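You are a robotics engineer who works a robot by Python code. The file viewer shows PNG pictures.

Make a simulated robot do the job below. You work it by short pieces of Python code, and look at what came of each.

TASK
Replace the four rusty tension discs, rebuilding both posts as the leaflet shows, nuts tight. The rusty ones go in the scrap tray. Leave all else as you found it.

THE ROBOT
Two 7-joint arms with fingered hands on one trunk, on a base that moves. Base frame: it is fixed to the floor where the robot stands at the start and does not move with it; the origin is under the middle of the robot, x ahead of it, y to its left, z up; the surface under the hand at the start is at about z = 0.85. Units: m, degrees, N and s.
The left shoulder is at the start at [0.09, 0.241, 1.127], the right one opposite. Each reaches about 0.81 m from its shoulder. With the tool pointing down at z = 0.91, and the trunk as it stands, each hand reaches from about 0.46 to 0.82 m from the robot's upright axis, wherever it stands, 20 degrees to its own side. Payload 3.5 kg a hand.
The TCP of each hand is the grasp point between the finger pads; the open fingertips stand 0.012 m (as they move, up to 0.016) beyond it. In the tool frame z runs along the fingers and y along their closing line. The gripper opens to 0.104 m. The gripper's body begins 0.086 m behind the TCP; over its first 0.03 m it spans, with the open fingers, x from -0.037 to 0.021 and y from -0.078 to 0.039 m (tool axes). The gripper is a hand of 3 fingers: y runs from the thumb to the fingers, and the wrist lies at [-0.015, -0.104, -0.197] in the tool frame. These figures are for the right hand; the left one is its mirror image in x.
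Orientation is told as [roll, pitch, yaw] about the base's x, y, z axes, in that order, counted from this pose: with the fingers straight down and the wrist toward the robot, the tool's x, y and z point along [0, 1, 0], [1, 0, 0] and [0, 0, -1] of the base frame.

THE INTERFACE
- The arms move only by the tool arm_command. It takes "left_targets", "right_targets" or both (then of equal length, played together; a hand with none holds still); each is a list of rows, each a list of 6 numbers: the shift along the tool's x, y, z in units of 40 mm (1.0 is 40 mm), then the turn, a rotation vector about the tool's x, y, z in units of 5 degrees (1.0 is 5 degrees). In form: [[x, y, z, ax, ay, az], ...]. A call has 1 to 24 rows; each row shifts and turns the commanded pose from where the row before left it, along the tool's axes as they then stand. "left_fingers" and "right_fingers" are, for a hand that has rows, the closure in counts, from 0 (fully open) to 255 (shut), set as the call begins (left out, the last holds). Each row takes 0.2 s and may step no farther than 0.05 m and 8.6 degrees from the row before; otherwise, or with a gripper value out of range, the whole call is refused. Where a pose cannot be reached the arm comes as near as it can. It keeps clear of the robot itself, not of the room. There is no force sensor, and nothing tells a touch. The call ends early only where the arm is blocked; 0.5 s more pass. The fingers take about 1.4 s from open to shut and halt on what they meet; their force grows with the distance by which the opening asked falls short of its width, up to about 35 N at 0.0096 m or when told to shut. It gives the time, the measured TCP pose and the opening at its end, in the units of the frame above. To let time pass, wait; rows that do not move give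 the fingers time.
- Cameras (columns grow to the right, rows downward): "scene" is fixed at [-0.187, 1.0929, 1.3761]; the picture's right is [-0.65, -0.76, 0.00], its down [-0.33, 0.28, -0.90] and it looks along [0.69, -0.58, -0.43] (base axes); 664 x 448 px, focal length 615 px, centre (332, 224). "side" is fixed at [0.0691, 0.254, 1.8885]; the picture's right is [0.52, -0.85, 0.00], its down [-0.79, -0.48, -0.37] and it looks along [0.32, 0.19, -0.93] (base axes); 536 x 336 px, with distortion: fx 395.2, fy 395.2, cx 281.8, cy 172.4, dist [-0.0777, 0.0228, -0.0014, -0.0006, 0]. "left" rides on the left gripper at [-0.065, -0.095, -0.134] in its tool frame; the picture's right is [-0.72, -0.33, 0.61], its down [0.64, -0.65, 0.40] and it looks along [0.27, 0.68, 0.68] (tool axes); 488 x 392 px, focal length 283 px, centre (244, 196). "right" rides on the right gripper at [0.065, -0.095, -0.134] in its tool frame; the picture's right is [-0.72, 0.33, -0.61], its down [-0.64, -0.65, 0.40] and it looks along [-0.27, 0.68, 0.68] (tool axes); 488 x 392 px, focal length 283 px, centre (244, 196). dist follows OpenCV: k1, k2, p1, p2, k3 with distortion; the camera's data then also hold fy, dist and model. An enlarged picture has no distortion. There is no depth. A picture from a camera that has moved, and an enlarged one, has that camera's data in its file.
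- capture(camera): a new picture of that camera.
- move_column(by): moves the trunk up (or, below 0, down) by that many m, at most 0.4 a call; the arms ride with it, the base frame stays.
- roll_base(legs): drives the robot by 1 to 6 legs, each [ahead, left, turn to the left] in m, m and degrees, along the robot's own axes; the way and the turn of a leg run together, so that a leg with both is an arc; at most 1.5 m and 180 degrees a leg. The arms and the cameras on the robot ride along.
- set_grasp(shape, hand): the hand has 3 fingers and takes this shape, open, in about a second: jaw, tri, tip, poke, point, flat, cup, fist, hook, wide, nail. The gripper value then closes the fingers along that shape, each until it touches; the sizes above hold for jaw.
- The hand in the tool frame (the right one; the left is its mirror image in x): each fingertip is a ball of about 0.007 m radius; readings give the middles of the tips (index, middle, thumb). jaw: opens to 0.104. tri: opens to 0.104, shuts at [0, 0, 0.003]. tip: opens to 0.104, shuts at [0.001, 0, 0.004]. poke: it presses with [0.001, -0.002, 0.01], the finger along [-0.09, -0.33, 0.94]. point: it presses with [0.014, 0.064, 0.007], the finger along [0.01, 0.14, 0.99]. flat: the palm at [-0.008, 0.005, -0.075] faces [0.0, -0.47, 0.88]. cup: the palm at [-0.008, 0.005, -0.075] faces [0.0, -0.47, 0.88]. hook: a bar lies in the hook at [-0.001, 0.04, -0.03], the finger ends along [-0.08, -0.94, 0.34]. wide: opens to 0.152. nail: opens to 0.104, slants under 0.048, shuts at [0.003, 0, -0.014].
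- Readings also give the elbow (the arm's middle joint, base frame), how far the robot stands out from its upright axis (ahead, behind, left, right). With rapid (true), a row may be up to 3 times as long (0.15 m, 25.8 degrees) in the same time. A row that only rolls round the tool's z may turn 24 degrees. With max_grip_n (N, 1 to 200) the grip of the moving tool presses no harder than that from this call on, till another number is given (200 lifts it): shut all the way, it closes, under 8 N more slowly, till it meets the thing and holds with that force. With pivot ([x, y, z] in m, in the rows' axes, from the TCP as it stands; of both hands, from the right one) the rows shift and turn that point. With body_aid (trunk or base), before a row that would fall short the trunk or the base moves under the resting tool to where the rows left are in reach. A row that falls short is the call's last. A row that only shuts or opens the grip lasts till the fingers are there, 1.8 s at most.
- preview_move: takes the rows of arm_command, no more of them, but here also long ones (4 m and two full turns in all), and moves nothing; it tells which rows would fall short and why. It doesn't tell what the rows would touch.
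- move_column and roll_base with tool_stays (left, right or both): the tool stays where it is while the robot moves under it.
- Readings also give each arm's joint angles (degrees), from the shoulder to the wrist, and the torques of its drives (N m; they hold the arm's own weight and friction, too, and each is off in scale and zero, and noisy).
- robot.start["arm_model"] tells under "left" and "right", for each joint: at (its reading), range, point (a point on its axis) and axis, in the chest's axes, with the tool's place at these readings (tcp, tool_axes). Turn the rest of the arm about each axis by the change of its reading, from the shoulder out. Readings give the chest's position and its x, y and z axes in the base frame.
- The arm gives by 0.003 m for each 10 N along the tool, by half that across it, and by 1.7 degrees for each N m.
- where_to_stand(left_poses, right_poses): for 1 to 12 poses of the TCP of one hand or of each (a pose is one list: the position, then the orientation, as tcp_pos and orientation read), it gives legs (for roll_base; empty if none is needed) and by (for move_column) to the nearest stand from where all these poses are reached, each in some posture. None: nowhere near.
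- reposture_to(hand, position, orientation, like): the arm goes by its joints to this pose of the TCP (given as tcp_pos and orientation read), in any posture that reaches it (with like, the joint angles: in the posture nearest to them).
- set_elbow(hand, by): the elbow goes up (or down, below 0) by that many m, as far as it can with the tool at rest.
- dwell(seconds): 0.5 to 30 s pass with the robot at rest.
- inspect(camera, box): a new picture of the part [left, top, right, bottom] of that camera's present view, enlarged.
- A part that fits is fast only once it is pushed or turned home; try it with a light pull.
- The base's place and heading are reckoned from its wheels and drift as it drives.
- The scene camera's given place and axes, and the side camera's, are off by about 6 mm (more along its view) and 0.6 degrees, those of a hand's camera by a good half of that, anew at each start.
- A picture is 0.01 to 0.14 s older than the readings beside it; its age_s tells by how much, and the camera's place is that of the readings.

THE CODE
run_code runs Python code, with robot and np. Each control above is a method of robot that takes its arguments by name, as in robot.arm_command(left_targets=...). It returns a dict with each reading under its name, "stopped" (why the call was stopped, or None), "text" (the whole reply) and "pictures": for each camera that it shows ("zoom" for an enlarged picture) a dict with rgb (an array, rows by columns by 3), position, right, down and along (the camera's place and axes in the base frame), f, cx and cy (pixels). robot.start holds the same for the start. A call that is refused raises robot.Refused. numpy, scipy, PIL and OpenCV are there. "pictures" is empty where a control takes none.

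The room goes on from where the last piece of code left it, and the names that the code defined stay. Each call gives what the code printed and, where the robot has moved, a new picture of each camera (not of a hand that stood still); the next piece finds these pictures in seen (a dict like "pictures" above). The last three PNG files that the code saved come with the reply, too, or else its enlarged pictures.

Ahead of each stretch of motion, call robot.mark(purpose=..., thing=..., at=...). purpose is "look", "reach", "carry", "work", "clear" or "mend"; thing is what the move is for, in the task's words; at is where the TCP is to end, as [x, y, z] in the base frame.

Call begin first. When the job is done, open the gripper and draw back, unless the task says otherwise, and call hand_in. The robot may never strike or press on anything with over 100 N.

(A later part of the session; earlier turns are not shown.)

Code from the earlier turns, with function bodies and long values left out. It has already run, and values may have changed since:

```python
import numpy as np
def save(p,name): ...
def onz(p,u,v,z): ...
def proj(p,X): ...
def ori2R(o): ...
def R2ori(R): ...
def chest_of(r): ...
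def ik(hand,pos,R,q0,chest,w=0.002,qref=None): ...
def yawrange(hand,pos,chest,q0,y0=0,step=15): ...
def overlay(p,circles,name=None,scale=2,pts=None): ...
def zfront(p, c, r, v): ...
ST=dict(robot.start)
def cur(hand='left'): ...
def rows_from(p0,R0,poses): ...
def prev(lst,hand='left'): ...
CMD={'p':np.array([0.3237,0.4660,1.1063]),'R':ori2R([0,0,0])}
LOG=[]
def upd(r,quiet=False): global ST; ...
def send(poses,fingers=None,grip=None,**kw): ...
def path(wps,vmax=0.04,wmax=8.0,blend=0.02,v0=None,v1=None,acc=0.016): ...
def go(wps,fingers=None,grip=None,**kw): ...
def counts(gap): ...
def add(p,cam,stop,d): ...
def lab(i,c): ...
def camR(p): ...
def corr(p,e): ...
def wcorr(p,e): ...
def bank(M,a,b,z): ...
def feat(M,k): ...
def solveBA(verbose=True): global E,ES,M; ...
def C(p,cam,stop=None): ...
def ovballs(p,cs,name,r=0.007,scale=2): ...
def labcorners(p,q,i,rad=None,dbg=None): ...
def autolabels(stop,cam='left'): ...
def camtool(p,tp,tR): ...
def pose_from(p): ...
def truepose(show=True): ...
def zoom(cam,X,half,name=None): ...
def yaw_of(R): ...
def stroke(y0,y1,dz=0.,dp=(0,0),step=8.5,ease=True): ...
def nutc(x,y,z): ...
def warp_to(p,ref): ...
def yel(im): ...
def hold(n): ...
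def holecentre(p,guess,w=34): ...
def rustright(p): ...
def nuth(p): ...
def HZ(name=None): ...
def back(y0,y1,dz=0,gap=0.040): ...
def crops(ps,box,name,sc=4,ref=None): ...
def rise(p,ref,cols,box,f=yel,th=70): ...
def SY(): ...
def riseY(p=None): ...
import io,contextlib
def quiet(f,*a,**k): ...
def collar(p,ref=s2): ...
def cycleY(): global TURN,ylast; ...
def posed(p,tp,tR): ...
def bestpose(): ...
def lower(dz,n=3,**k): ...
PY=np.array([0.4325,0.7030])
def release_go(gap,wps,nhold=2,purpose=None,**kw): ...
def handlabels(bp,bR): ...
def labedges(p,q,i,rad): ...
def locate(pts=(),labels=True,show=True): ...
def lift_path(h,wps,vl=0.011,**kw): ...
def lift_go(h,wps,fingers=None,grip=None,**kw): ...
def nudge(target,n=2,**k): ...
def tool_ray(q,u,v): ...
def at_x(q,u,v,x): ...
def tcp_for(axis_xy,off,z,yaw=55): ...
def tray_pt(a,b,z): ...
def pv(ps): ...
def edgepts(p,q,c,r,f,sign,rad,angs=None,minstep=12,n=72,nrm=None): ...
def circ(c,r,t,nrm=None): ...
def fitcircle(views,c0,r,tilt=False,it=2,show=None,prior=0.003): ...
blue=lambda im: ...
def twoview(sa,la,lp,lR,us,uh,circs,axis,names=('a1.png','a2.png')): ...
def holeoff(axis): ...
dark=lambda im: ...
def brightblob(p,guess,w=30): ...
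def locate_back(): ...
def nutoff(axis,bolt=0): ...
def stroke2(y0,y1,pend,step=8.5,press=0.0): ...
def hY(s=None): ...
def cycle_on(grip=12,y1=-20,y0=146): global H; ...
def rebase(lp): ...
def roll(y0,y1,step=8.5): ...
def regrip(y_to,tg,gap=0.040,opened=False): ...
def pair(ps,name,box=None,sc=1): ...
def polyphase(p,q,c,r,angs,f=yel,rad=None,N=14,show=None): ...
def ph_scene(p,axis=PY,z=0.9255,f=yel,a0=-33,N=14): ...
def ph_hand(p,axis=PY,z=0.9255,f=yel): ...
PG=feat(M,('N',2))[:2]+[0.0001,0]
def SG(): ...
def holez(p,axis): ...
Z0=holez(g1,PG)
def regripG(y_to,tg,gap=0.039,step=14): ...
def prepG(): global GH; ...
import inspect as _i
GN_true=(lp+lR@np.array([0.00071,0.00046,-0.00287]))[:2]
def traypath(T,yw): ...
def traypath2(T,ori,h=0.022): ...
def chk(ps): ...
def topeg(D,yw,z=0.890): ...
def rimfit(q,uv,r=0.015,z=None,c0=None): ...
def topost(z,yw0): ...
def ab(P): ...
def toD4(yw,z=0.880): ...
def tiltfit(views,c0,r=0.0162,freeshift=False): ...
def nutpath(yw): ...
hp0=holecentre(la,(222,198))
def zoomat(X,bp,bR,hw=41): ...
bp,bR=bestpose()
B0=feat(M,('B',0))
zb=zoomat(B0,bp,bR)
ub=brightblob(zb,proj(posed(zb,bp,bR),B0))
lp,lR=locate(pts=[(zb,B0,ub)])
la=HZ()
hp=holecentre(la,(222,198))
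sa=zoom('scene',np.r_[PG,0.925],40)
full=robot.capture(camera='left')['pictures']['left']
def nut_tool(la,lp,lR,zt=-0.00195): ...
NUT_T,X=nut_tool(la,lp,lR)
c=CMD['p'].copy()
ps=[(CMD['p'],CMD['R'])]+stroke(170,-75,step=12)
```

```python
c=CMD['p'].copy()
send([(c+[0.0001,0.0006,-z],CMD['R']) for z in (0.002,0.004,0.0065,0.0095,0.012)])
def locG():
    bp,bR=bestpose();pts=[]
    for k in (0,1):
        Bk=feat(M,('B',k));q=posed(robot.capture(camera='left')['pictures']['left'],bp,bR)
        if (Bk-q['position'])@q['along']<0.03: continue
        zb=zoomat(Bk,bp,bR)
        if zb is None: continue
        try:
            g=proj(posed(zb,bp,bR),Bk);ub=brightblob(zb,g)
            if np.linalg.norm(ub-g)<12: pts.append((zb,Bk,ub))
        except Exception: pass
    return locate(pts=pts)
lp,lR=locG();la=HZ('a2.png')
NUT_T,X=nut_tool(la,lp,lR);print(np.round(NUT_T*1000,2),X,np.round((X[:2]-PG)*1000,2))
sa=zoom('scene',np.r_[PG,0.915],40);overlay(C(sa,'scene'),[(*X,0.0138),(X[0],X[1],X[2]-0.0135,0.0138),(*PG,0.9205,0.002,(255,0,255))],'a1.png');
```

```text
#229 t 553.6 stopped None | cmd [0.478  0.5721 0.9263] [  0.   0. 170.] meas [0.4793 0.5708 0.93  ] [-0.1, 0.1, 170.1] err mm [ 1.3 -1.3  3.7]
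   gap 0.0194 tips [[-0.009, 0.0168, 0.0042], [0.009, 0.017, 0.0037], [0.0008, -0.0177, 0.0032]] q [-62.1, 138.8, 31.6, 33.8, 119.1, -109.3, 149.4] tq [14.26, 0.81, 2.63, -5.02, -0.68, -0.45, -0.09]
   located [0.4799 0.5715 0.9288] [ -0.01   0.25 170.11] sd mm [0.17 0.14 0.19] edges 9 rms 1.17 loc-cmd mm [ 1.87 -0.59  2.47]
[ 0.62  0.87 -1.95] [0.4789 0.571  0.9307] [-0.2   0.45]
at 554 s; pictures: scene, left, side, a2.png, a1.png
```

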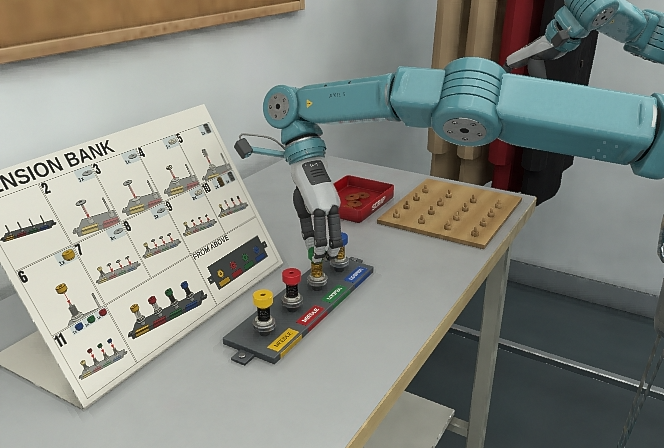

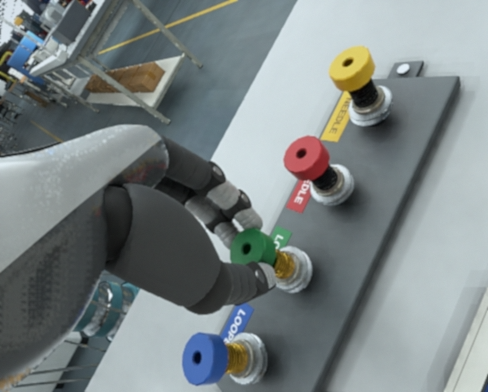

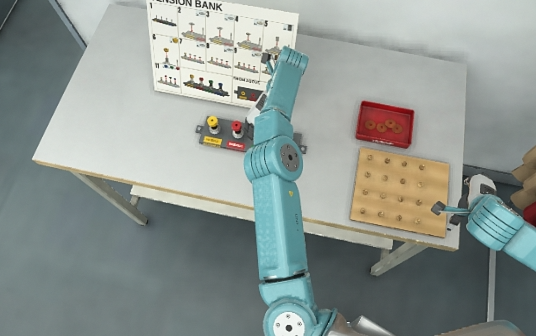

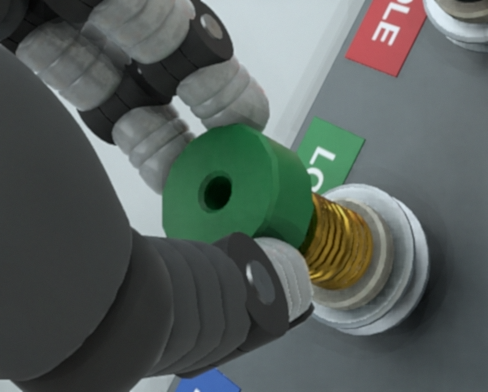

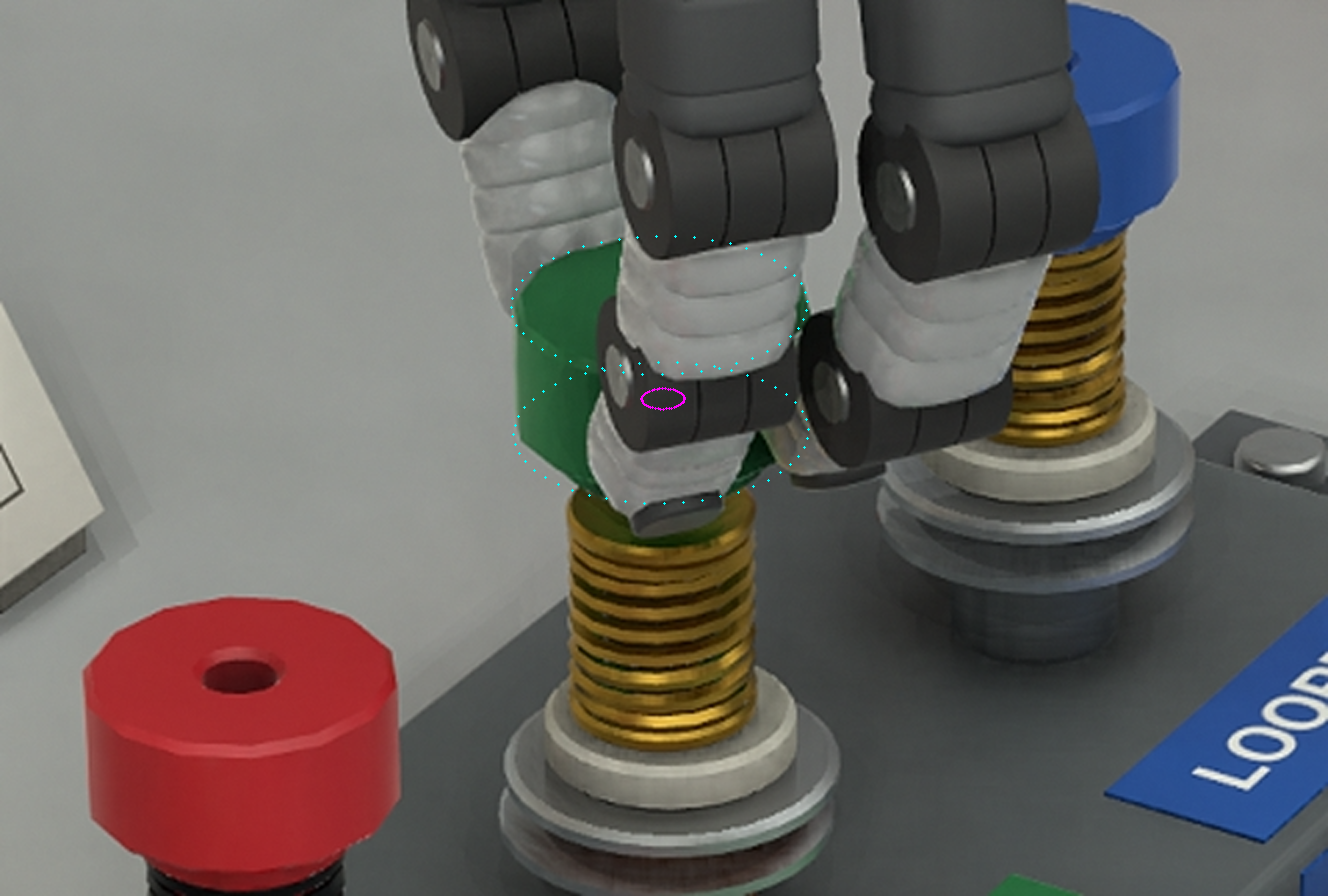

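```python
robot.mark(purpose='work',thing='green nut',at=[float(x) for x in np.r_[PG,0.927]])
d=np.array([-0.0005,-0.0006,-0.0025])
send([(CMD['p']+d*u,CMD['R']) for u in (0.6,1)])
lp,lR=locG();la=HZ();NUT_T,X=nut_tool(la,lp,lR);print(np.round(NUT_T*1000,2),X,np.round((X[:2]-PG)*1000,2))
ps=stroke(170,-75,step=11.5);print(len(ps))
send(ps);TC=245
lp,lR=locate();GH=3.4;g=SG();save(g,'a1.png');print('height',holez(g,PG)-Z0,'axis in tool',np.round(lR.T@(np.r_[PG,0.929]-lp)*1000,2));HZ('a2.png');
```

```text
#230 t 554.2 stopped None | cmd [0.4775 0.5715 0.9238] [  0.   0. 170.] meas [0.4792 0.5707 0.9287] [-0.1, 0.1, 170.1] err mm [ 1.7 -0.8  4.9]
   gap 0.0193 tips [[-0.009, 0.0168, 0.0042], [0.009, 0.017, 0.0037], [0.0008, -0.0177, 0.0032]] q [-62.3, 138.9, 31.7, 33.7, 119.1, -109.2, 149.5] tq [13.77, 0.52, 2.2, -4.17, -0.61, -0.47, 0.02]
   located [0.4799 0.5713 0.9271] [ -0.08   0.18 170.09] sd mm [0.21 0.14 0.26] edges 8 rms 1.36 loc-cmd mm [ 2.31 -0.23  3.29]
[ 0.96  0.84 -1.95] [0.4789 0.5705 0.929 ] [-0.29 -0.13]
24
#231 t 559.4 stopped None | cmd [0.4775 0.5715 0.9238] [  0.   0. -75.] meas [0.4784 0.5701 0.9266] [0.1, 0.0, -74.8] err mm [ 0.9 -1.4  2.8]
   gap 0.0191 tips [[-0.009, 0.0168, 0.0042], [0.009, 0.017, 0.0037], [-0.0003, -0.0181, 0.0031]] q [81.7, 59.4, -32.1, 31.8, 86.6, -111.8, -100.9] tq [10.1, 2.57, 3.26, 3.82, 0.08, -0.54, -0.06]
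   located [0.4783 0.5711 0.9266] [  0.1   -0.   -74.81] sd mm [0.1  0.08 0.14] edges 12 rms 0.19 loc-cmd mm [ 0.77 -0.39  2.84]
height 3.336 axis in tool [ 0.67  0.71 -2.36]
at 559 s; pictures: scene, left, side, a1.png, a2.png
```

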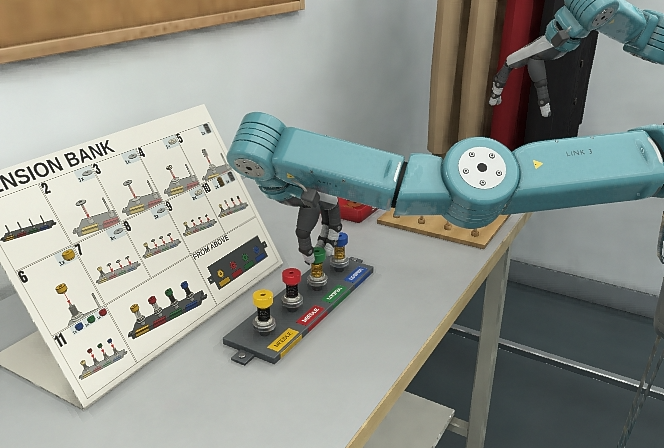

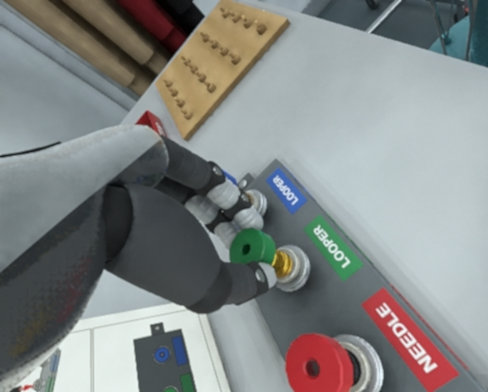

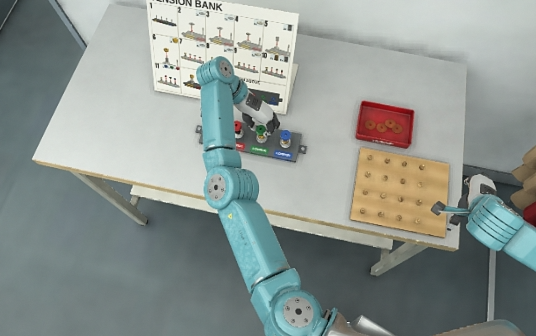

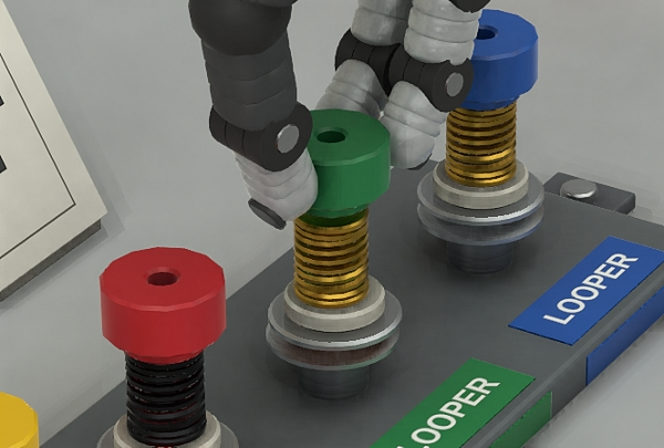

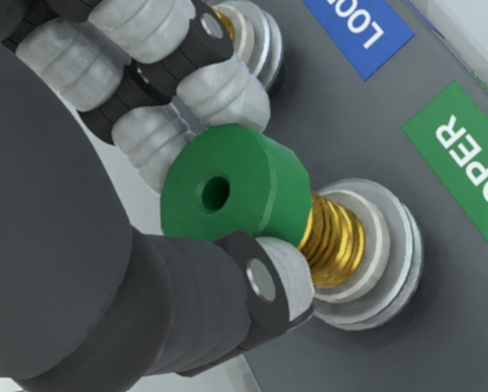

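```python
GH=3.336
def cycleG(y0=170,y1=-75,grip=12):
    global GH,TC
    zc=min(CMD['p'][2],0.9212+GH*0.001)
    robot.mark(purpose='work',thing='green nut',at=[float(x) for x in np.r_[PG,zc+0.002]])
    quiet(regripG,y0,np.r_[CMD['p'][:2],zc])
    b=io.StringIO()
    with contextlib.redirect_stdout(b): lp,lR=locG()
    o=lR.T@(np.r_[PG,0.9258+GH*0.001]-lp);print('open: nut in tool mm',np.round(o*1000,1),'q',np.round(LOG[-1]['q']))
    if np.linalg.norm(o[:2])>0.003 or abs(o[2]+0.0025)>0.0022: return False
    quiet(send,hold(1),fingers=255,grip=grip)
    quiet(send,stroke(y0,y1,step=11.5));TC+=y0-y1
    lp,lR=locate(show=False);exp=GH-(y0-y1)/360;GH=max(exp,0);g=SG();save(g,'a1.png');h=holez(g,PG)-Z0
    o=lR.T@(np.r_[PG,0.9258+h*0.001]-lp)
    print('turned',TC,'expected',round(exp,2),'height',round(h,2),'nut in tool mm',np.round(o*1000,1),'gap',LOG[-1]['gap']);GH=h
    return abs(h-exp)<0.2 and np.linalg.norm(o[:2])<0.0025
for k in range(2):
    if not cycleG(): print('check');break
HZ('a2.png');
```

```text
open: nut in tool mm [ 0.4  0.2 -3.7] q [ -62.  139.   30.   34.  120. -109.  150.]
turned 490 expected 2.66 height 2.68 nut in tool mm [ 0.   0.2 -2.7] gap 0.0208
open: nut in tool mm [ 0.2 -0.1 -1.6] q [ -60.  141.   21.   35.  128. -106.  148.]
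turned 735 expected 2.0 height 1.98 nut in tool mm [-0.  -0.6 -1.3] gap 0.0188
at 584 s; pictures: scene, side, a1.png, a2.png
```

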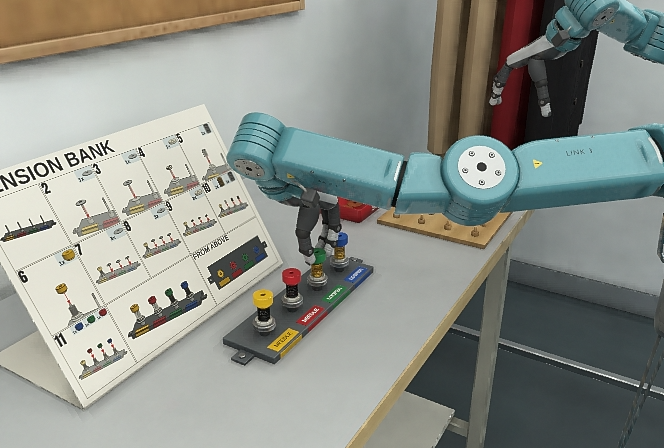

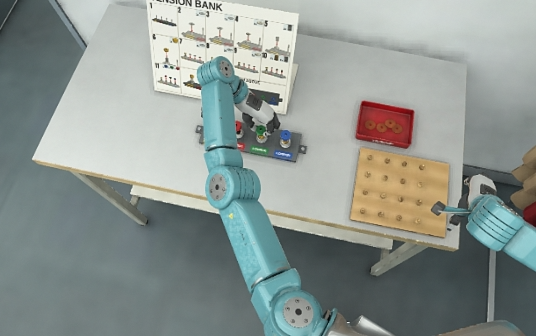

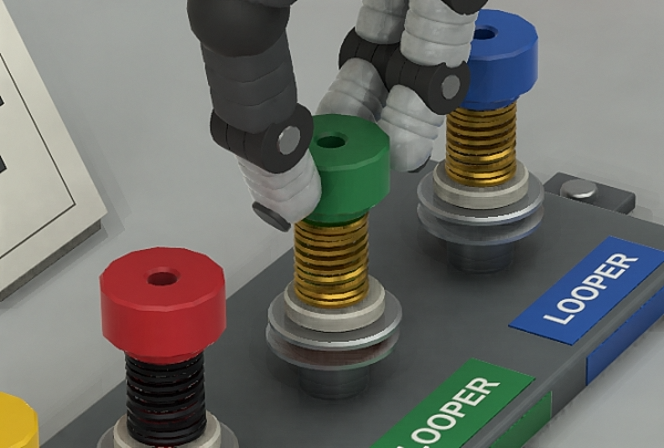

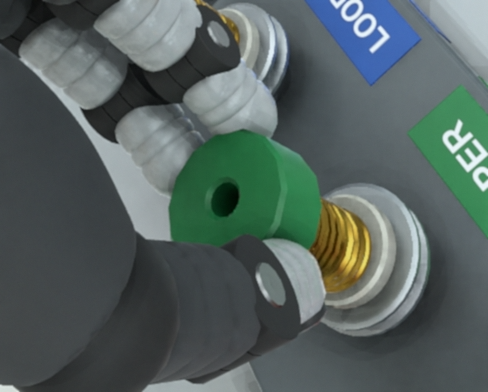

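```python
CMD['p']
def cycleG(y0=170,y1=-75,grip=12):
    global GH,TC
    zc=min(CMD['p'][2],0.9206+GH*0.001)
    robot.mark(purpose='work',thing='green nut',at=[float(x) for x in np.r_[PG,zc+0.003]])
    quiet(regripG,y0,np.r_[CMD['p'][:2],zc])
    b=io.StringIO()
    with contextlib.redirect_stdout(b): lp,lR=locG()
    o=lR.T@(np.r_[PG,0.9258+GH*0.001]-lp);print('open: nut in tool mm',np.round(o*1000,1),'q',np.round(LOG[-1]['q']))
    if np.linalg.norm(o[:2])>0.003 or abs(o[2]+0.0025)>0.0022: return False
    quiet(send,hold(1),fingers=255,grip=grip)
    quiet(send,stroke(y0,y1,step=11.5));TC+=y0-y1
    lp,lR=locate(show=False);exp=GH-(y0-y1)/360;GH=max(exp,0);g=SG();save(g,'a1.png');h=holez(g,PG)-Z0
    o=lR.T@(np.r_[PG,0.9258+h*0.001]-lp)
    print('turned',TC,'expected',round(exp,2),'height',round(h,2),'nut in tool mm',np.round(o*1000,1),'gap',LOG[-1]['gap']);GH=h
    return abs(h-exp)<0.2 and np.linalg.norm(o[:2])<0.0025
for k in range(2):
    if not cycleG(): print('check');break
HZ('a2.png');
```

```text
open: nut in tool mm [-0.2  0.2 -2.7] q [ -60.  141.   20.   35.  129. -106.  148.]
turned 980 expected 1.3 height 1.26 nut in tool mm [-0.9 -0.2 -1.9] gap 0.0185
open: nut in tool mm [-0.1  0.5 -2.8] q [ -60.  141.   22.   36.  127. -106.  149.]
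turned 1225 expected 0.58 height 0.64 nut in tool mm [ 0.5  0.3 -2.1] gap 0.0189
at 609 s; pictures: scene, side, a1.png, a2.png
```

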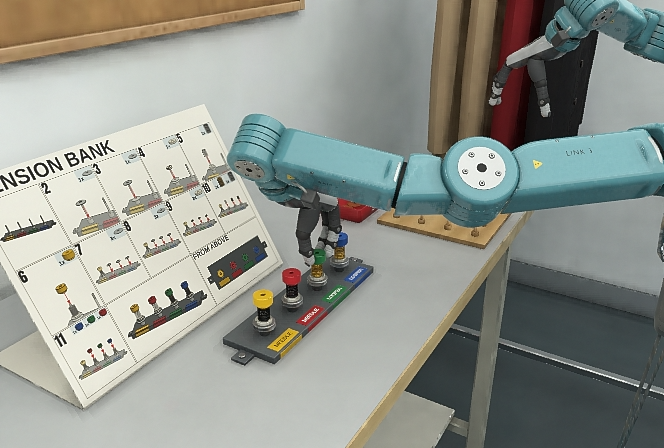

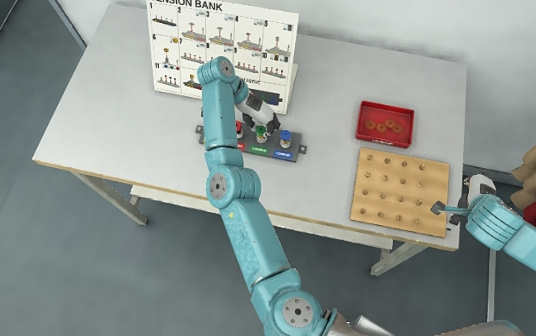

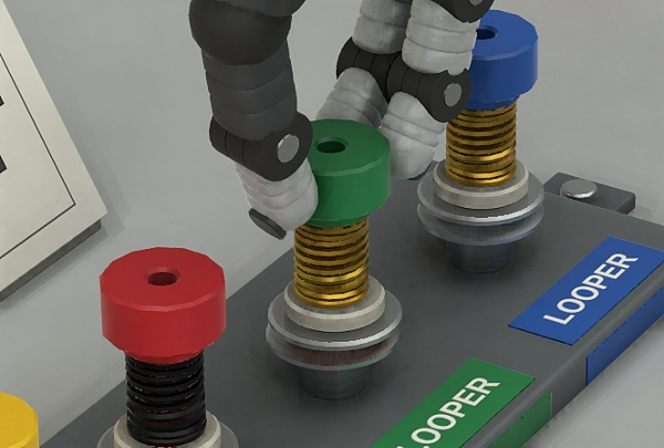

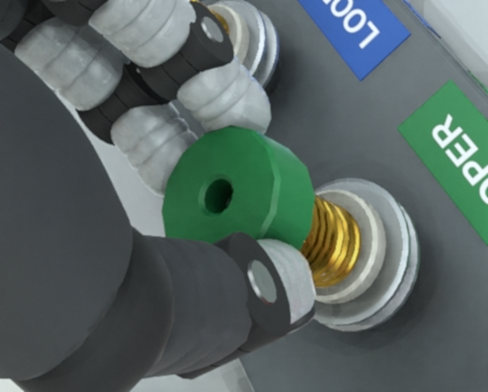

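```python
GH=0.61
ok=cycleG(grip=14);print(ok)
grn=lambda im:im[...,1]-im[...,0]
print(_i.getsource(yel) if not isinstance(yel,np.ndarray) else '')
pz=zoom('left',np.r_[PG,0.92],40,'a2.png');print(ph_hand(pz,axis=PG,f=grn), LOG[-1]['tq'], ST['left_orientation'])
```

```text
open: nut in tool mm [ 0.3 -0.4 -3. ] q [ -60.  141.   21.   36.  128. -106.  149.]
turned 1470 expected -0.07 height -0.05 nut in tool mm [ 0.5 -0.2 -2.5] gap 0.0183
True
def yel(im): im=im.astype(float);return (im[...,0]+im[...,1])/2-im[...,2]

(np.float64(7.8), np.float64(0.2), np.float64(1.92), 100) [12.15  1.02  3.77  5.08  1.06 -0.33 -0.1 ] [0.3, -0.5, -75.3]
at 622 s; pictures: scene, side, a1.png, a2.png
```

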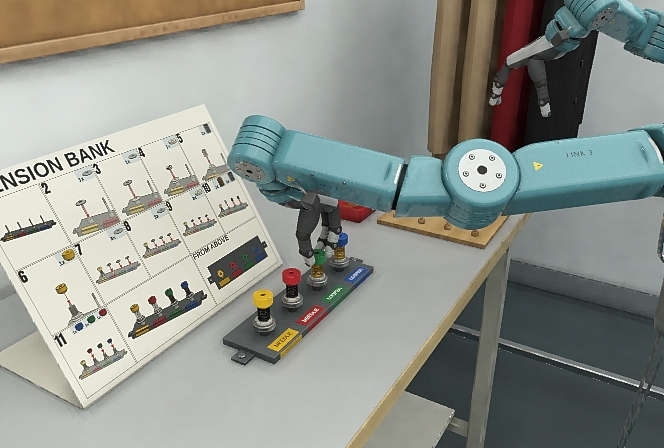

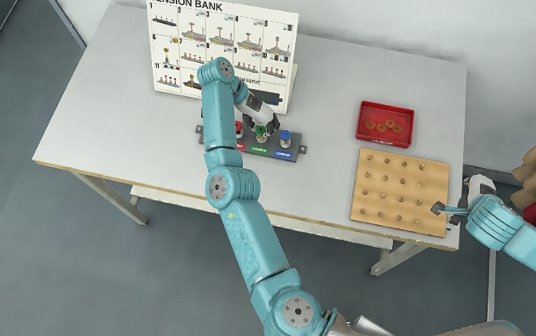

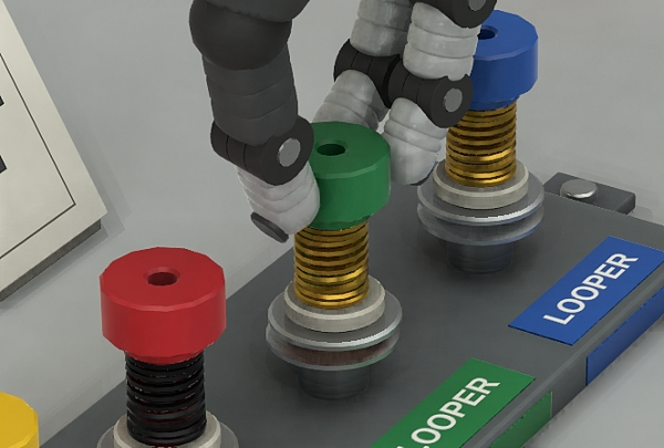

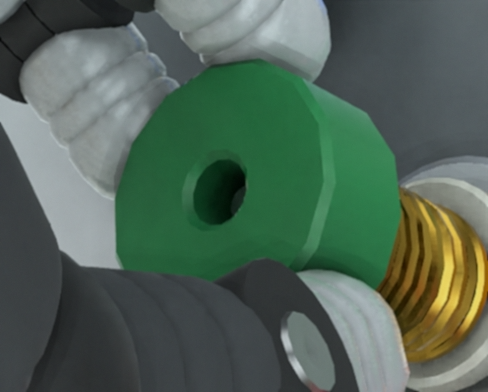

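```python
GH=0.0
robot.mark(purpose='work',thing='green nut',at=[float(x) for x in np.r_[PG,0.9235]])
regripG(95,np.r_[CMD['p'][:2],CMD['p'][2]-0.0004])
lp,lR=locate();o=lR.T@(np.r_[PG,0.9258]-lp);print('nut in tool',np.round(o*1000,1))
def nutphase(name=None):
    pz=zoom('left',np.r_[PG,0.92],40,name);return ph_hand(pz,axis=PG,f=lambda im:im.astype(float)[...,1]-im.astype(float)[...,0])
print('released',nutphase())
if np.linalg.norm(o[:2])<0.002:
    send(hold(1),fingers=255,grip=30)
    p0=nutphase();print('gripped',p0)
    send(stroke(95,45,step=8))
    p1=nutphase('a2.png');print('after 50',p1,'nut turned mod',round((p0[0]-p1[0])%(360/14),1),'hand mod',round(50%(360/14),1),ST['left_orientation'])
    g=SG();save(g,'a1.png');print('height',holez(g,PG)-Z0)
```

```text
#247 t 627.0 stopped None | cmd [0.4775 0.5715 0.9208] [ 0.  0. 95.] meas [0.4756 0.5711 0.9251] [0.0, 0.0, 95.3] err mm [-1.9 -0.4  4.3]
   gap 0.0389 tips [[-0.0091, 0.0268, 0.0033], [0.0075, 0.0261, 0.004], [0.0001, -0.0271, 0.0036]] q [-25.0, 132.8, 2.1, 92.7, 90.0, -66.6, 120.4] tq [11.24, 6.07, 4.65, -4.27, -0.61, -0.16, -0.13]
   located [0.4787 0.571  0.9229] [ 0.02  0.02 95.15] sd mm [0.19 0.14 0.34] edges 6 rms 0.25 loc-cmd mm [ 1.12 -0.45  2.07]
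nut in tool [-0.4 -0.5 -2.9]
released (np.float64(6.5), np.float64(1.24), np.float64(2.81), 100)
#248 t 628.7 stopped None | cmd [0.4775 0.5715 0.9208] [ 0.  0. 95.] meas [0.4752 0.571  0.9252] [0.0, -0.1, 95.0] err mm [-2.3 -0.5  4.4]
   gap 0.0178 tips [[-0.011, 0.0148, 0.0039], [0.0096, 0.0159, 0.0036], [0.0, -0.0186, 0.0031]] q [-24.9, 132.8, 2.0, 92.9, 89.8, -66.5, 120.5] tq [11.37, 5.98, 5.01, -4.71, -0.49, -0.23, -0.02]
gripped (np.float64(5.8), np.float64(1.23), np.float64(2.73), 100)
#249 t 630.9 stopped None | cmd [0.4775 0.5715 0.9208] [ 0.  0. 45.] meas [0.4776 0.5727 0.9238] [0.3, -0.2, 44.9] err mm [0.1 1.2 3. ]
   gap 0.0155 tips [[-0.009, 0.0159, 0.0056], [0.0092, 0.014, 0.0031], [-0.0023, -0.0181, 0.0022]] q [-2.4, 121.2, -15.3, 103.8, 71.2, -40.2, 81.7] tq [8.48, 7.87, 8.14, -1.04, -0.05, 1.4, -0.02]
after 50 (np.float64(14.0), np.float64(0.28), np.float64(1.92), 100) nut turned mod 17.5 hand mod 24.3 [0.3, -0.2, 44.9]
height -0.086
at 631 s; pictures: scene, left, side, a2.png, a1.png
```

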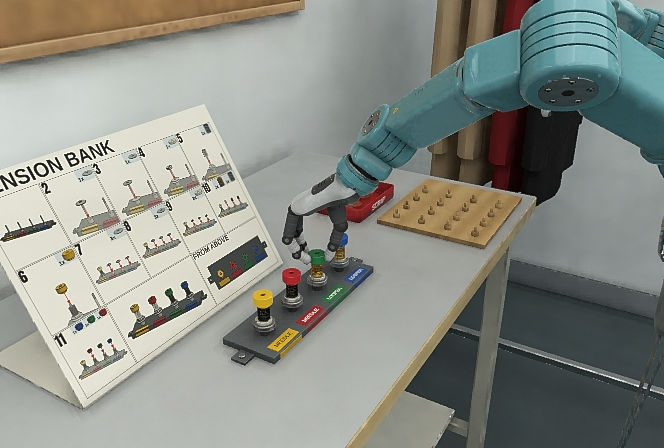

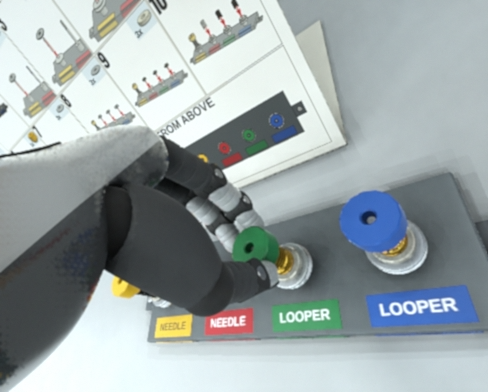

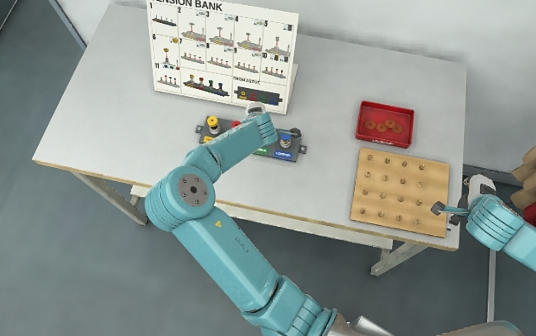

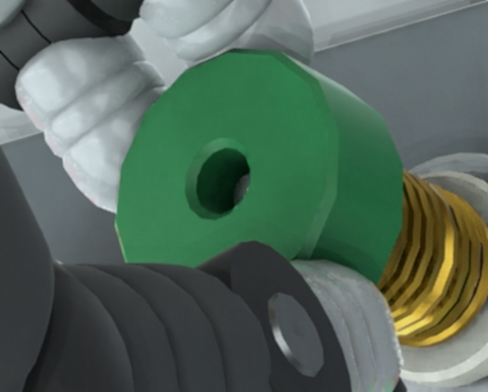

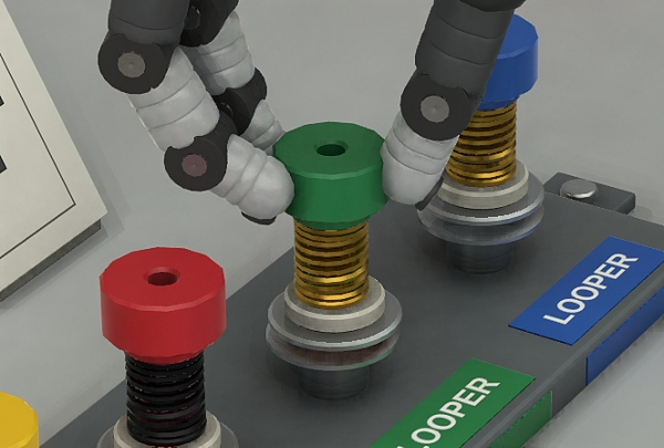

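```python
ph=p1[0];yw=45
for k in range(5):
    quiet(send,stroke(yw,yw-20,step=8),fingers=255,grip=32);yw-=20
    p=nutphase('a2.png');t=(ph-p[0]+3)%(360/14)-3;ph=p[0]
    lp,lR=LOG[-1]['loc'];o=lR.T@(np.r_[PG,0.9255]-lp)
    print('yaw',yw,'nut turned',round(t,1),'fit',p[1:],'ori',np.round(R2ori(lR),2),ST['left_orientation'],'nut in tool',np.round(o*1000,1),'gap',LOG[-1]['gap'],'tq',LOG[-1]['tq'])
    if t<10 or np.linalg.norm(o[:2])>0.003: break
g=SG();save(g,'a1.png');print('height',holez(g,PG)-Z0)
```

```text
yaw 25 nut turned 13.2 fit (np.float64(0.28), np.float64(2.0), 100) ori [ 0.09 -0.29 25.05] [0.1, -0.3, 25.1] nut in tool [-1.  -0.4 -2.4] gap 0.0161 tq [ 8.6   8.71  8.46 -2.49  0.03  1.65 -0.09]
yaw 5 nut turned 18.5 fit (np.float64(0.2), np.float64(1.87), 100) ori [ 0.29 -0.17  5.28] [0.3, -0.2, 5.4] nut in tool [-1.1 -0.4 -2.5] gap 0.0161 tq [ 6.29  9.5   8.35 -1.78  0.2   0.87 -0.29]
yaw -15 nut turned 19.7 fit (np.float64(0.27), np.float64(1.96), 100) ori [  0.17  -0.22 -14.37] [0.2, -0.3, -14.5] nut in tool [-0.8  0.  -2.6] gap 0.015 tq [ 7.07  9.33  8.6   0.79  0.68  0.52 -0.32]
yaw -35 nut turned 0.0 fit (np.float64(0.77), np.float64(2.45), 31) ori [  0.29  -0.87 -35.16] [0.3, -0.8, -35.1] nut in tool [-2.4 -7.1 -1.2] gap 0.002 tq [ 3.53 12.48  4.16 -0.45 -1.09 -3.66  0.11]
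height -0.205
at 636 s; pictures: scene, left, side, a2.png, a1.png
```

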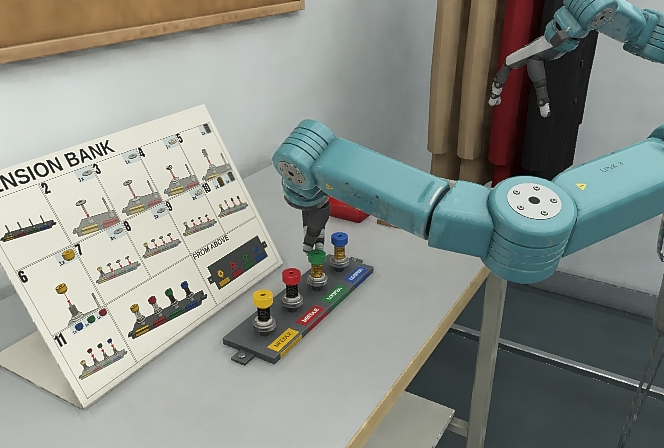

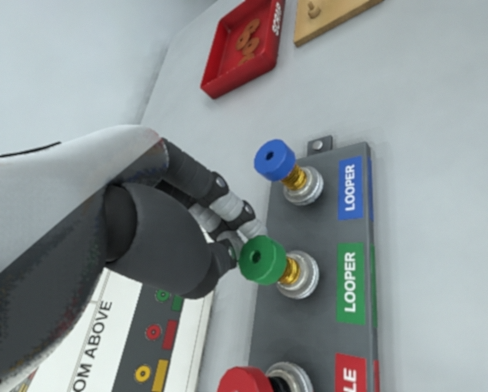

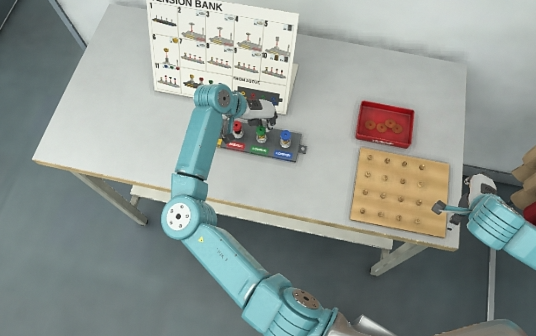

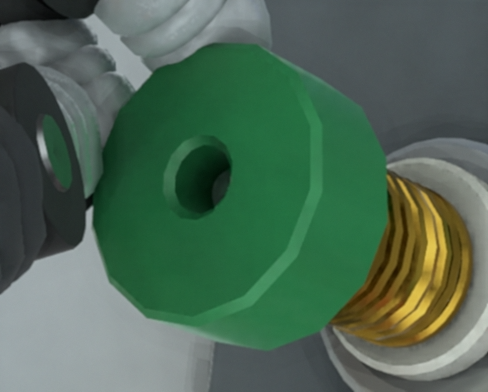

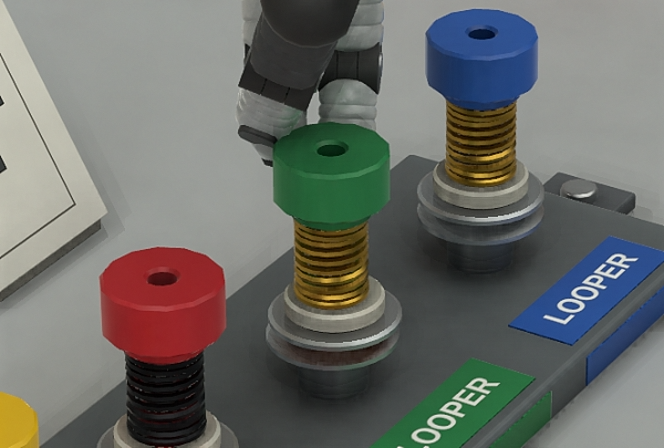

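```python
l=LOG[-1];print('meas',l['p'],'cmd',CMD['p'],np.round((l['p']-CMD['p'])*1000,1),'tips',np.round(l['tips']*1000,1).tolist())
lp,lR=locG();print('nut in tool',np.round(lR.T@(np.r_[PG,0.9255]-lp)*1000,1))
pz=zoom('left',np.r_[PG,0.92],45);y=yaw_of(lR);G=lambda im:im.astype(float)[...,1]-im.astype(float)[...,0]
for a0,a1 in ((y-16,y+84),(y+60,y+170),(y+120,y+220)):
    try: print(polyphase(pz,posed(pz,lp,lR),np.r_[PG,0.9255],0.0134,np.arange(a0,a1,1.),f=G))
    except Exception as e: print(e)
print('last phase',ph)
overlay(posed(pz,lp,lR),[(*PG,0.9255,0.0127)],'a2.png')
zoom('side',np.r_[PG,0.92],30,'a1.png');HZ('a3.png');
```

```text
meas [0.4858 0.569  0.9258] cmd [0.4775 0.5715 0.9208] [ 8.3 -2.5  5. ] tips [[-7.9, 10.0, 4.9], [8.7, 8.2, 2.7], [11.1, 5.7, -5.3]]
   located [0.4864 0.5684 0.9244] [  0.29  -0.78 -35.17] sd mm [0.2  0.11 0.17] edges 6 rms 5.2 loc-cmd mm [ 8.88 -3.08  3.54]
nut in tool [-2.4 -7.2 -1.3]
(np.float64(13.0), np.float64(0.8), np.float64(2.39), 33)
(np.float64(16.8), np.float64(0.2), np.float64(1.88), 62)
(np.float64(17.0), np.float64(0.15), np.float64(1.18), 26)
last phase 14.0
at 636 s; pictures: a2.png, a1.png, a3.png
```

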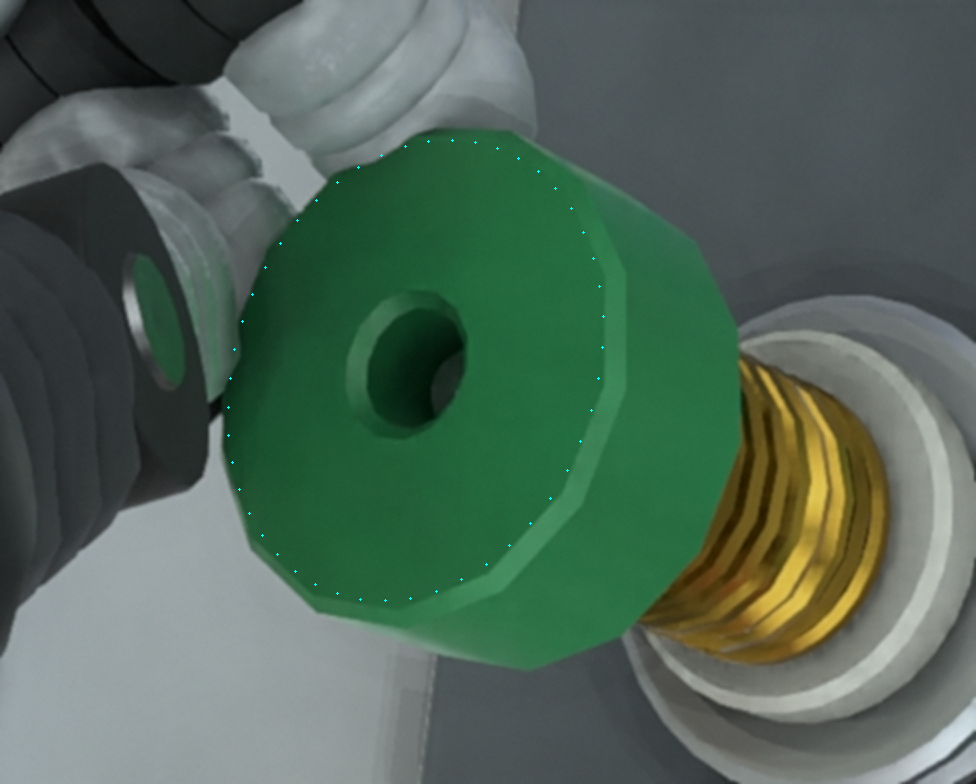

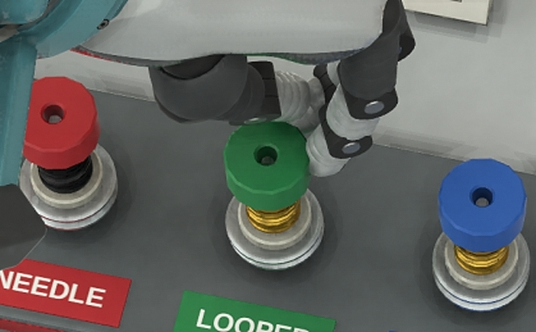

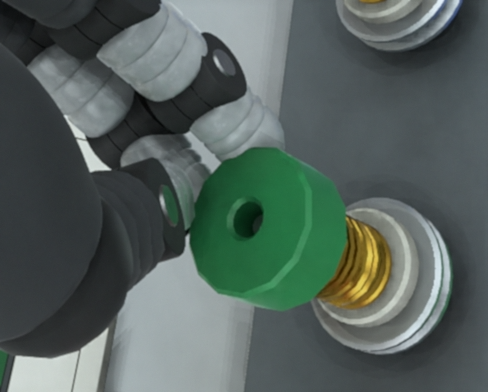

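```python
robot.mark(purpose='mend',thing='green nut',at=[float(x) for x in np.r_[PG,0.944]+[0.010,-0.002,0]])
c=CMD['p'].copy()
send([(c+np.array(d),CMD['R']) for d in ((0.005,-0.001,0.001),(0.0095,-0.002,0.003),(0.011,-0.002,0.010),(0.011,-0.002,0.020))],grip=8)
lp,lR=locate()
g=SG();save(g,'a1.png');print('height',holez(g,PG)-Z0)
pz=zoom('left',np.r_[PG,0.92],45,'a2.png');y=yaw_of(lR)
for a0,a1 in ((y-16,y+84),(y+60,y+170)):
    try: print(polyphase(pz,posed(pz,lp,lR),np.r_[PG,0.9255],0.0134,np.arange(a0,a1,1.),f=G))
    except Exception as e: print(e)
for i in list(range(127,136))+list(range(247,254)):
    l=LOG[i];print(i,round(yaw_of(l['cR']),1),np.round(R2ori(l['R']),1),l['gap'],l['tq'],np.round(l['tips']*1000,1).tolist())
```

```text
#254 t 637.7 stopped None | cmd [0.4885 0.5695 0.9408] [  0.   0. -35.] meas [0.4884 0.5676 0.942 ] [0.1, -0.1, -35.1] err mm [-0.1 -1.9  1.2]
   gap 0.0 tips [[-0.0083, -0.0008, 0.0031], [0.0093, 0.006, 0.0046], [0.0022, 0.0011, -0.0011]] q [48.7, 75.4, -16.1, 67.8, 99.4, -82.3, -51.3] tq [8.79, 7.78, 6.35, 2.42, 0.35, 0.3, -0.05]
   located [0.4892 0.5682 0.9424] [  0.04   0.02 -35.15] sd mm [0.13 0.12 0.17] edges 9 rms 0.29 loc-cmd mm [ 0.63 -1.32  1.58]
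height -0.06699999999999998
(np.float64(14.8), np.float64(0.21), np.float64(1.74), 53)
(np.float64(15.2), np.float64(0.34), np.float64(2.07), 91)
127 115.0 [ -0.    0.1 114.9] 0.0403 [ 8.88  5.77  5.5  -2.69 -0.71 -0.04 -0.14] [[-9.5, 27.0, 4.0], [8.6, 26.7, 3.9], [0.3, -28.1, 2.5]]
128 115.0 [  0.1   0.  114.6] 0.019 [ 9.79  6.74  5.98 -3.   -0.47 -0.23 -0.12] [[-9.0, 16.0, 4.3], [10.6, 14.8, 3.8], [0.2, -18.6, 2.6]]
129 62.0 [ 0.  -0.2 62. ] 0.0177 [ 6.81 10.09  7.82  3.13  0.2   0.84 -0.1 ] [[-9.0, 16.0, 4.3], [7.6, 14.9, 4.3], [-2.0, -17.3, 2.1]]
130 52.0 [ 0.4 -0.4 52.1] 0.0177 [ 5.64 10.04  8.05  4.67  0.41  0.98 -0.01] [[-9.0, 16.0, 4.3], [6.9, 15.4, 3.9], [-1.3, -18.5, 1.4]]
131 32.0 [ 0.1 -0.4 31.9] 0.0174 [ 5.18 11.32  7.28  5.25  0.85  0.88 -0.02] [[-9.0, 16.0, 4.3], [8.0, 14.6, 3.8], [-1.3, -18.5, 1.4]]
132 12.0 [ 0.5 -0.3 12.5] 0.0175 [ 6.32 11.38  7.32  5.05  1.15  0.77 -0.15] [[-8.9, 16.0, 3.8], [8.0, 14.6, 3.8], [-1.0, -19.1, 2.9]]
133 -8.0 [ 0.3 -0.1 -7.6] 0.018 [ 5.57 11.86  7.01  2.17  1.34 -0.45 -0.11] [[-8.9, 16.0, 3.8], [10.9, 14.0, 3.5], [-3.1, -17.6, 3.1]]
134 -22.0 [  0.3  -0.2 -21.2] 0.0172 [ 6.85  8.54  5.16 -0.53  0.88 -0.85 -0.18] [[-7.9, 16.8, 3.8], [10.9, 14.0, 3.5], [-3.7, -16.7, 1.9]]
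135 -22.0 [  0.2  -0.2 -22.1] 0.0426 [ 6.78  7.63  4.87 -3.82  0.45  0.05 -0.03] [[-8.0, 27.8, 4.0], [9.0, 28.4, 4.6], [1.0, -30.7, 3.0]]
247 95.0 [ 0.   0.  95.3] 0.0389 [11.24  6.07  4.65 -4.27 -0.61 -0.16 -0.13] [[-9.1, 26.8, 3.3], [7.5, 26.1, 4.0], [0.1, -27.1, 3.6]]
248 95.0 [ 0.  -0.1 95. ] 0.0178 [11.37  5.98  5.01 -4.71 -0.49 -0.23 -0.02] [[-11.0, 14.8, 3.9], [9.6, 15.9, 3.6], [0.0, -18.6, 3.1]]
249 45.0 [ 0.3 -0.2 44.9] 0.0155 [ 8.48  7.87  8.14 -1.04 -0.05  1.4  -0.02] [[-9.0, 15.9, 5.6], [9.2, 14.0, 3.1], [-2.3, -18.1, 2.2]]
250 25.0 [ 0.1 -0.3 25.1] 0.0161 [ 8.6   8.71  8.46 -2.49  0.03  1.65 -0.09] [[-6.3, 15.6, 4.0], [9.2, 14.0, 3.1], [-2.0, -18.8, 2.7]]
251 5.0 [ 0.3 -0.2  5.4] 0.0161 [ 6.29  9.5   8.35 -1.78  0.2   0.87 -0.29] [[-6.3, 15.6, 4.0], [9.2, 14.0, 3.1], [-2.0, -18.8, 2.7]]
252 -15.0 [  0.2  -0.3 -14.5] 0.015 [ 7.07  9.33  8.6   0.79  0.68  0.52 -0.32] [[-11.1, 15.2, 4.1], [9.2, 14.0, 3.1], [-1.0, -18.0, 3.5]]
253 -35.0 [  0.3  -0.8 -35.1] 0.002 [ 3.53 12.48  4.16 -0.45 -1.09 -3.66  0.11] [[-7.9, 10.0, 4.9], [8.7, 8.2, 2.7], [11.1, 5.7, -5.3]]
at 638 s; pictures: scene, left, side, a1.png, a2.png
```

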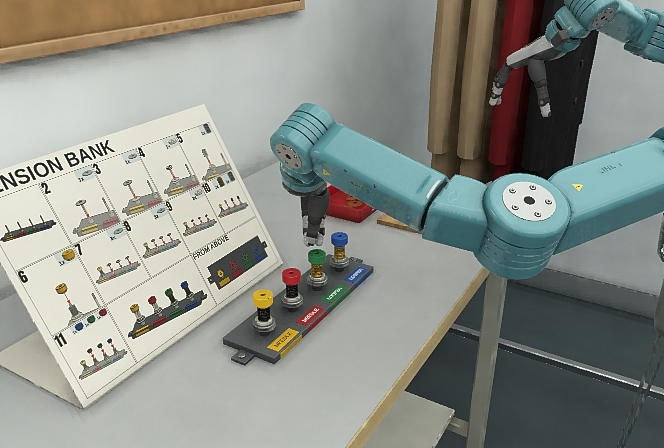

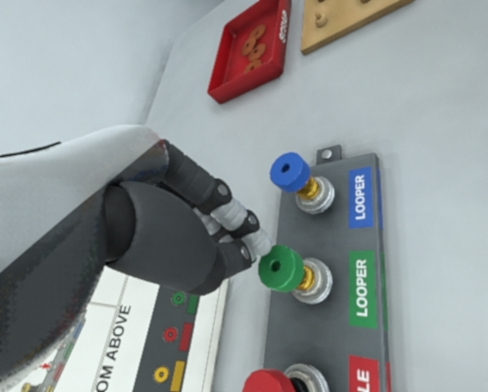

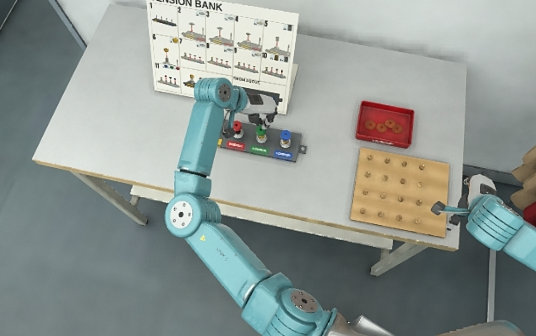

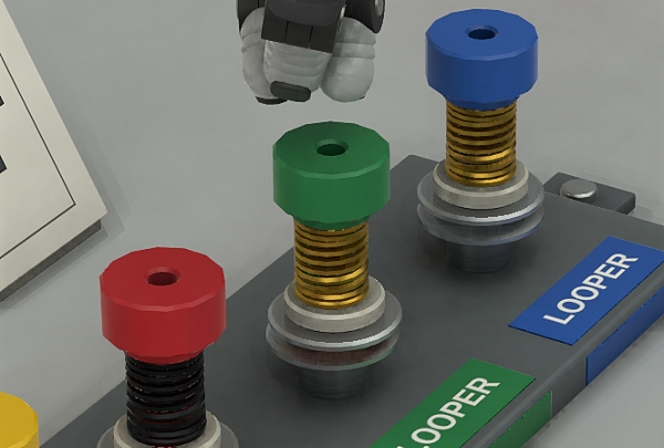

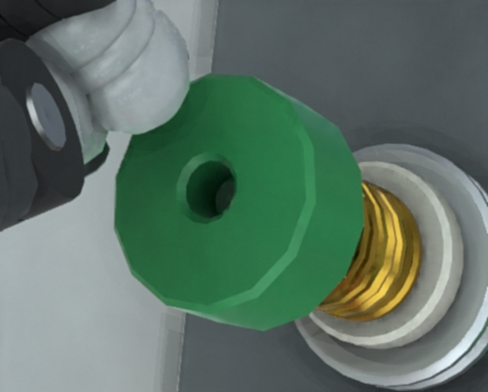

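```python
robot.mark(purpose='mend',thing='green nut',at=[float(x) for x in np.r_[PG,0.9230]])
tg=np.array([0.4778,0.5713,0.9208])
ps=path([(np.r_[tg[:2],0.943],-5,0.004),(np.r_[tg[:2],0.940],55,0.004),(tg,80)],vmax=0.02,wmax=8.3,v0=0.004,v1=0.003)
print(len(ps),chk(ps));send(ps,fingers=counts(0.040))
lp,lR=locate();o=lR.T@(np.r_[PG,0.9257]-lp);print('nut in tool',np.round(o*1000,1))
print('open',nutphase('a2.png'))
```

```text
15 ok
#255 t 641.2 stopped None | cmd [0.4778 0.5713 0.9208] [ 0.  0. 80.] meas [0.4787 0.5707 0.9237] [0.2, -0.1, 79.9] err mm [ 0.9 -0.6  2.9]
   gap 0.039 tips [[-0.0089, 0.0256, 0.0041], [0.0078, 0.0272, 0.0043], [0.0006, -0.0284, 0.0032]] q [-19.3, 130.8, -3.1, 98.4, 82.2, -57.9, 112.4] tq [10.59, 7.16, 4.95, -4.69, -0.49, -0.11, -0.13]
   located [0.4794 0.5709 0.9229] [ 0.18 -0.03 79.86] sd mm [0.21 0.19 0.52] edges 5 rms 0.26 loc-cmd mm [ 1.65 -0.4   2.13]
nut in tool [ 0.3 -0.3 -2.8]
open (np.float64(12.8), np.float64(0.45), np.float64(2.08), 99)
at 641 s; pictures: scene, left, side, a2.png
```

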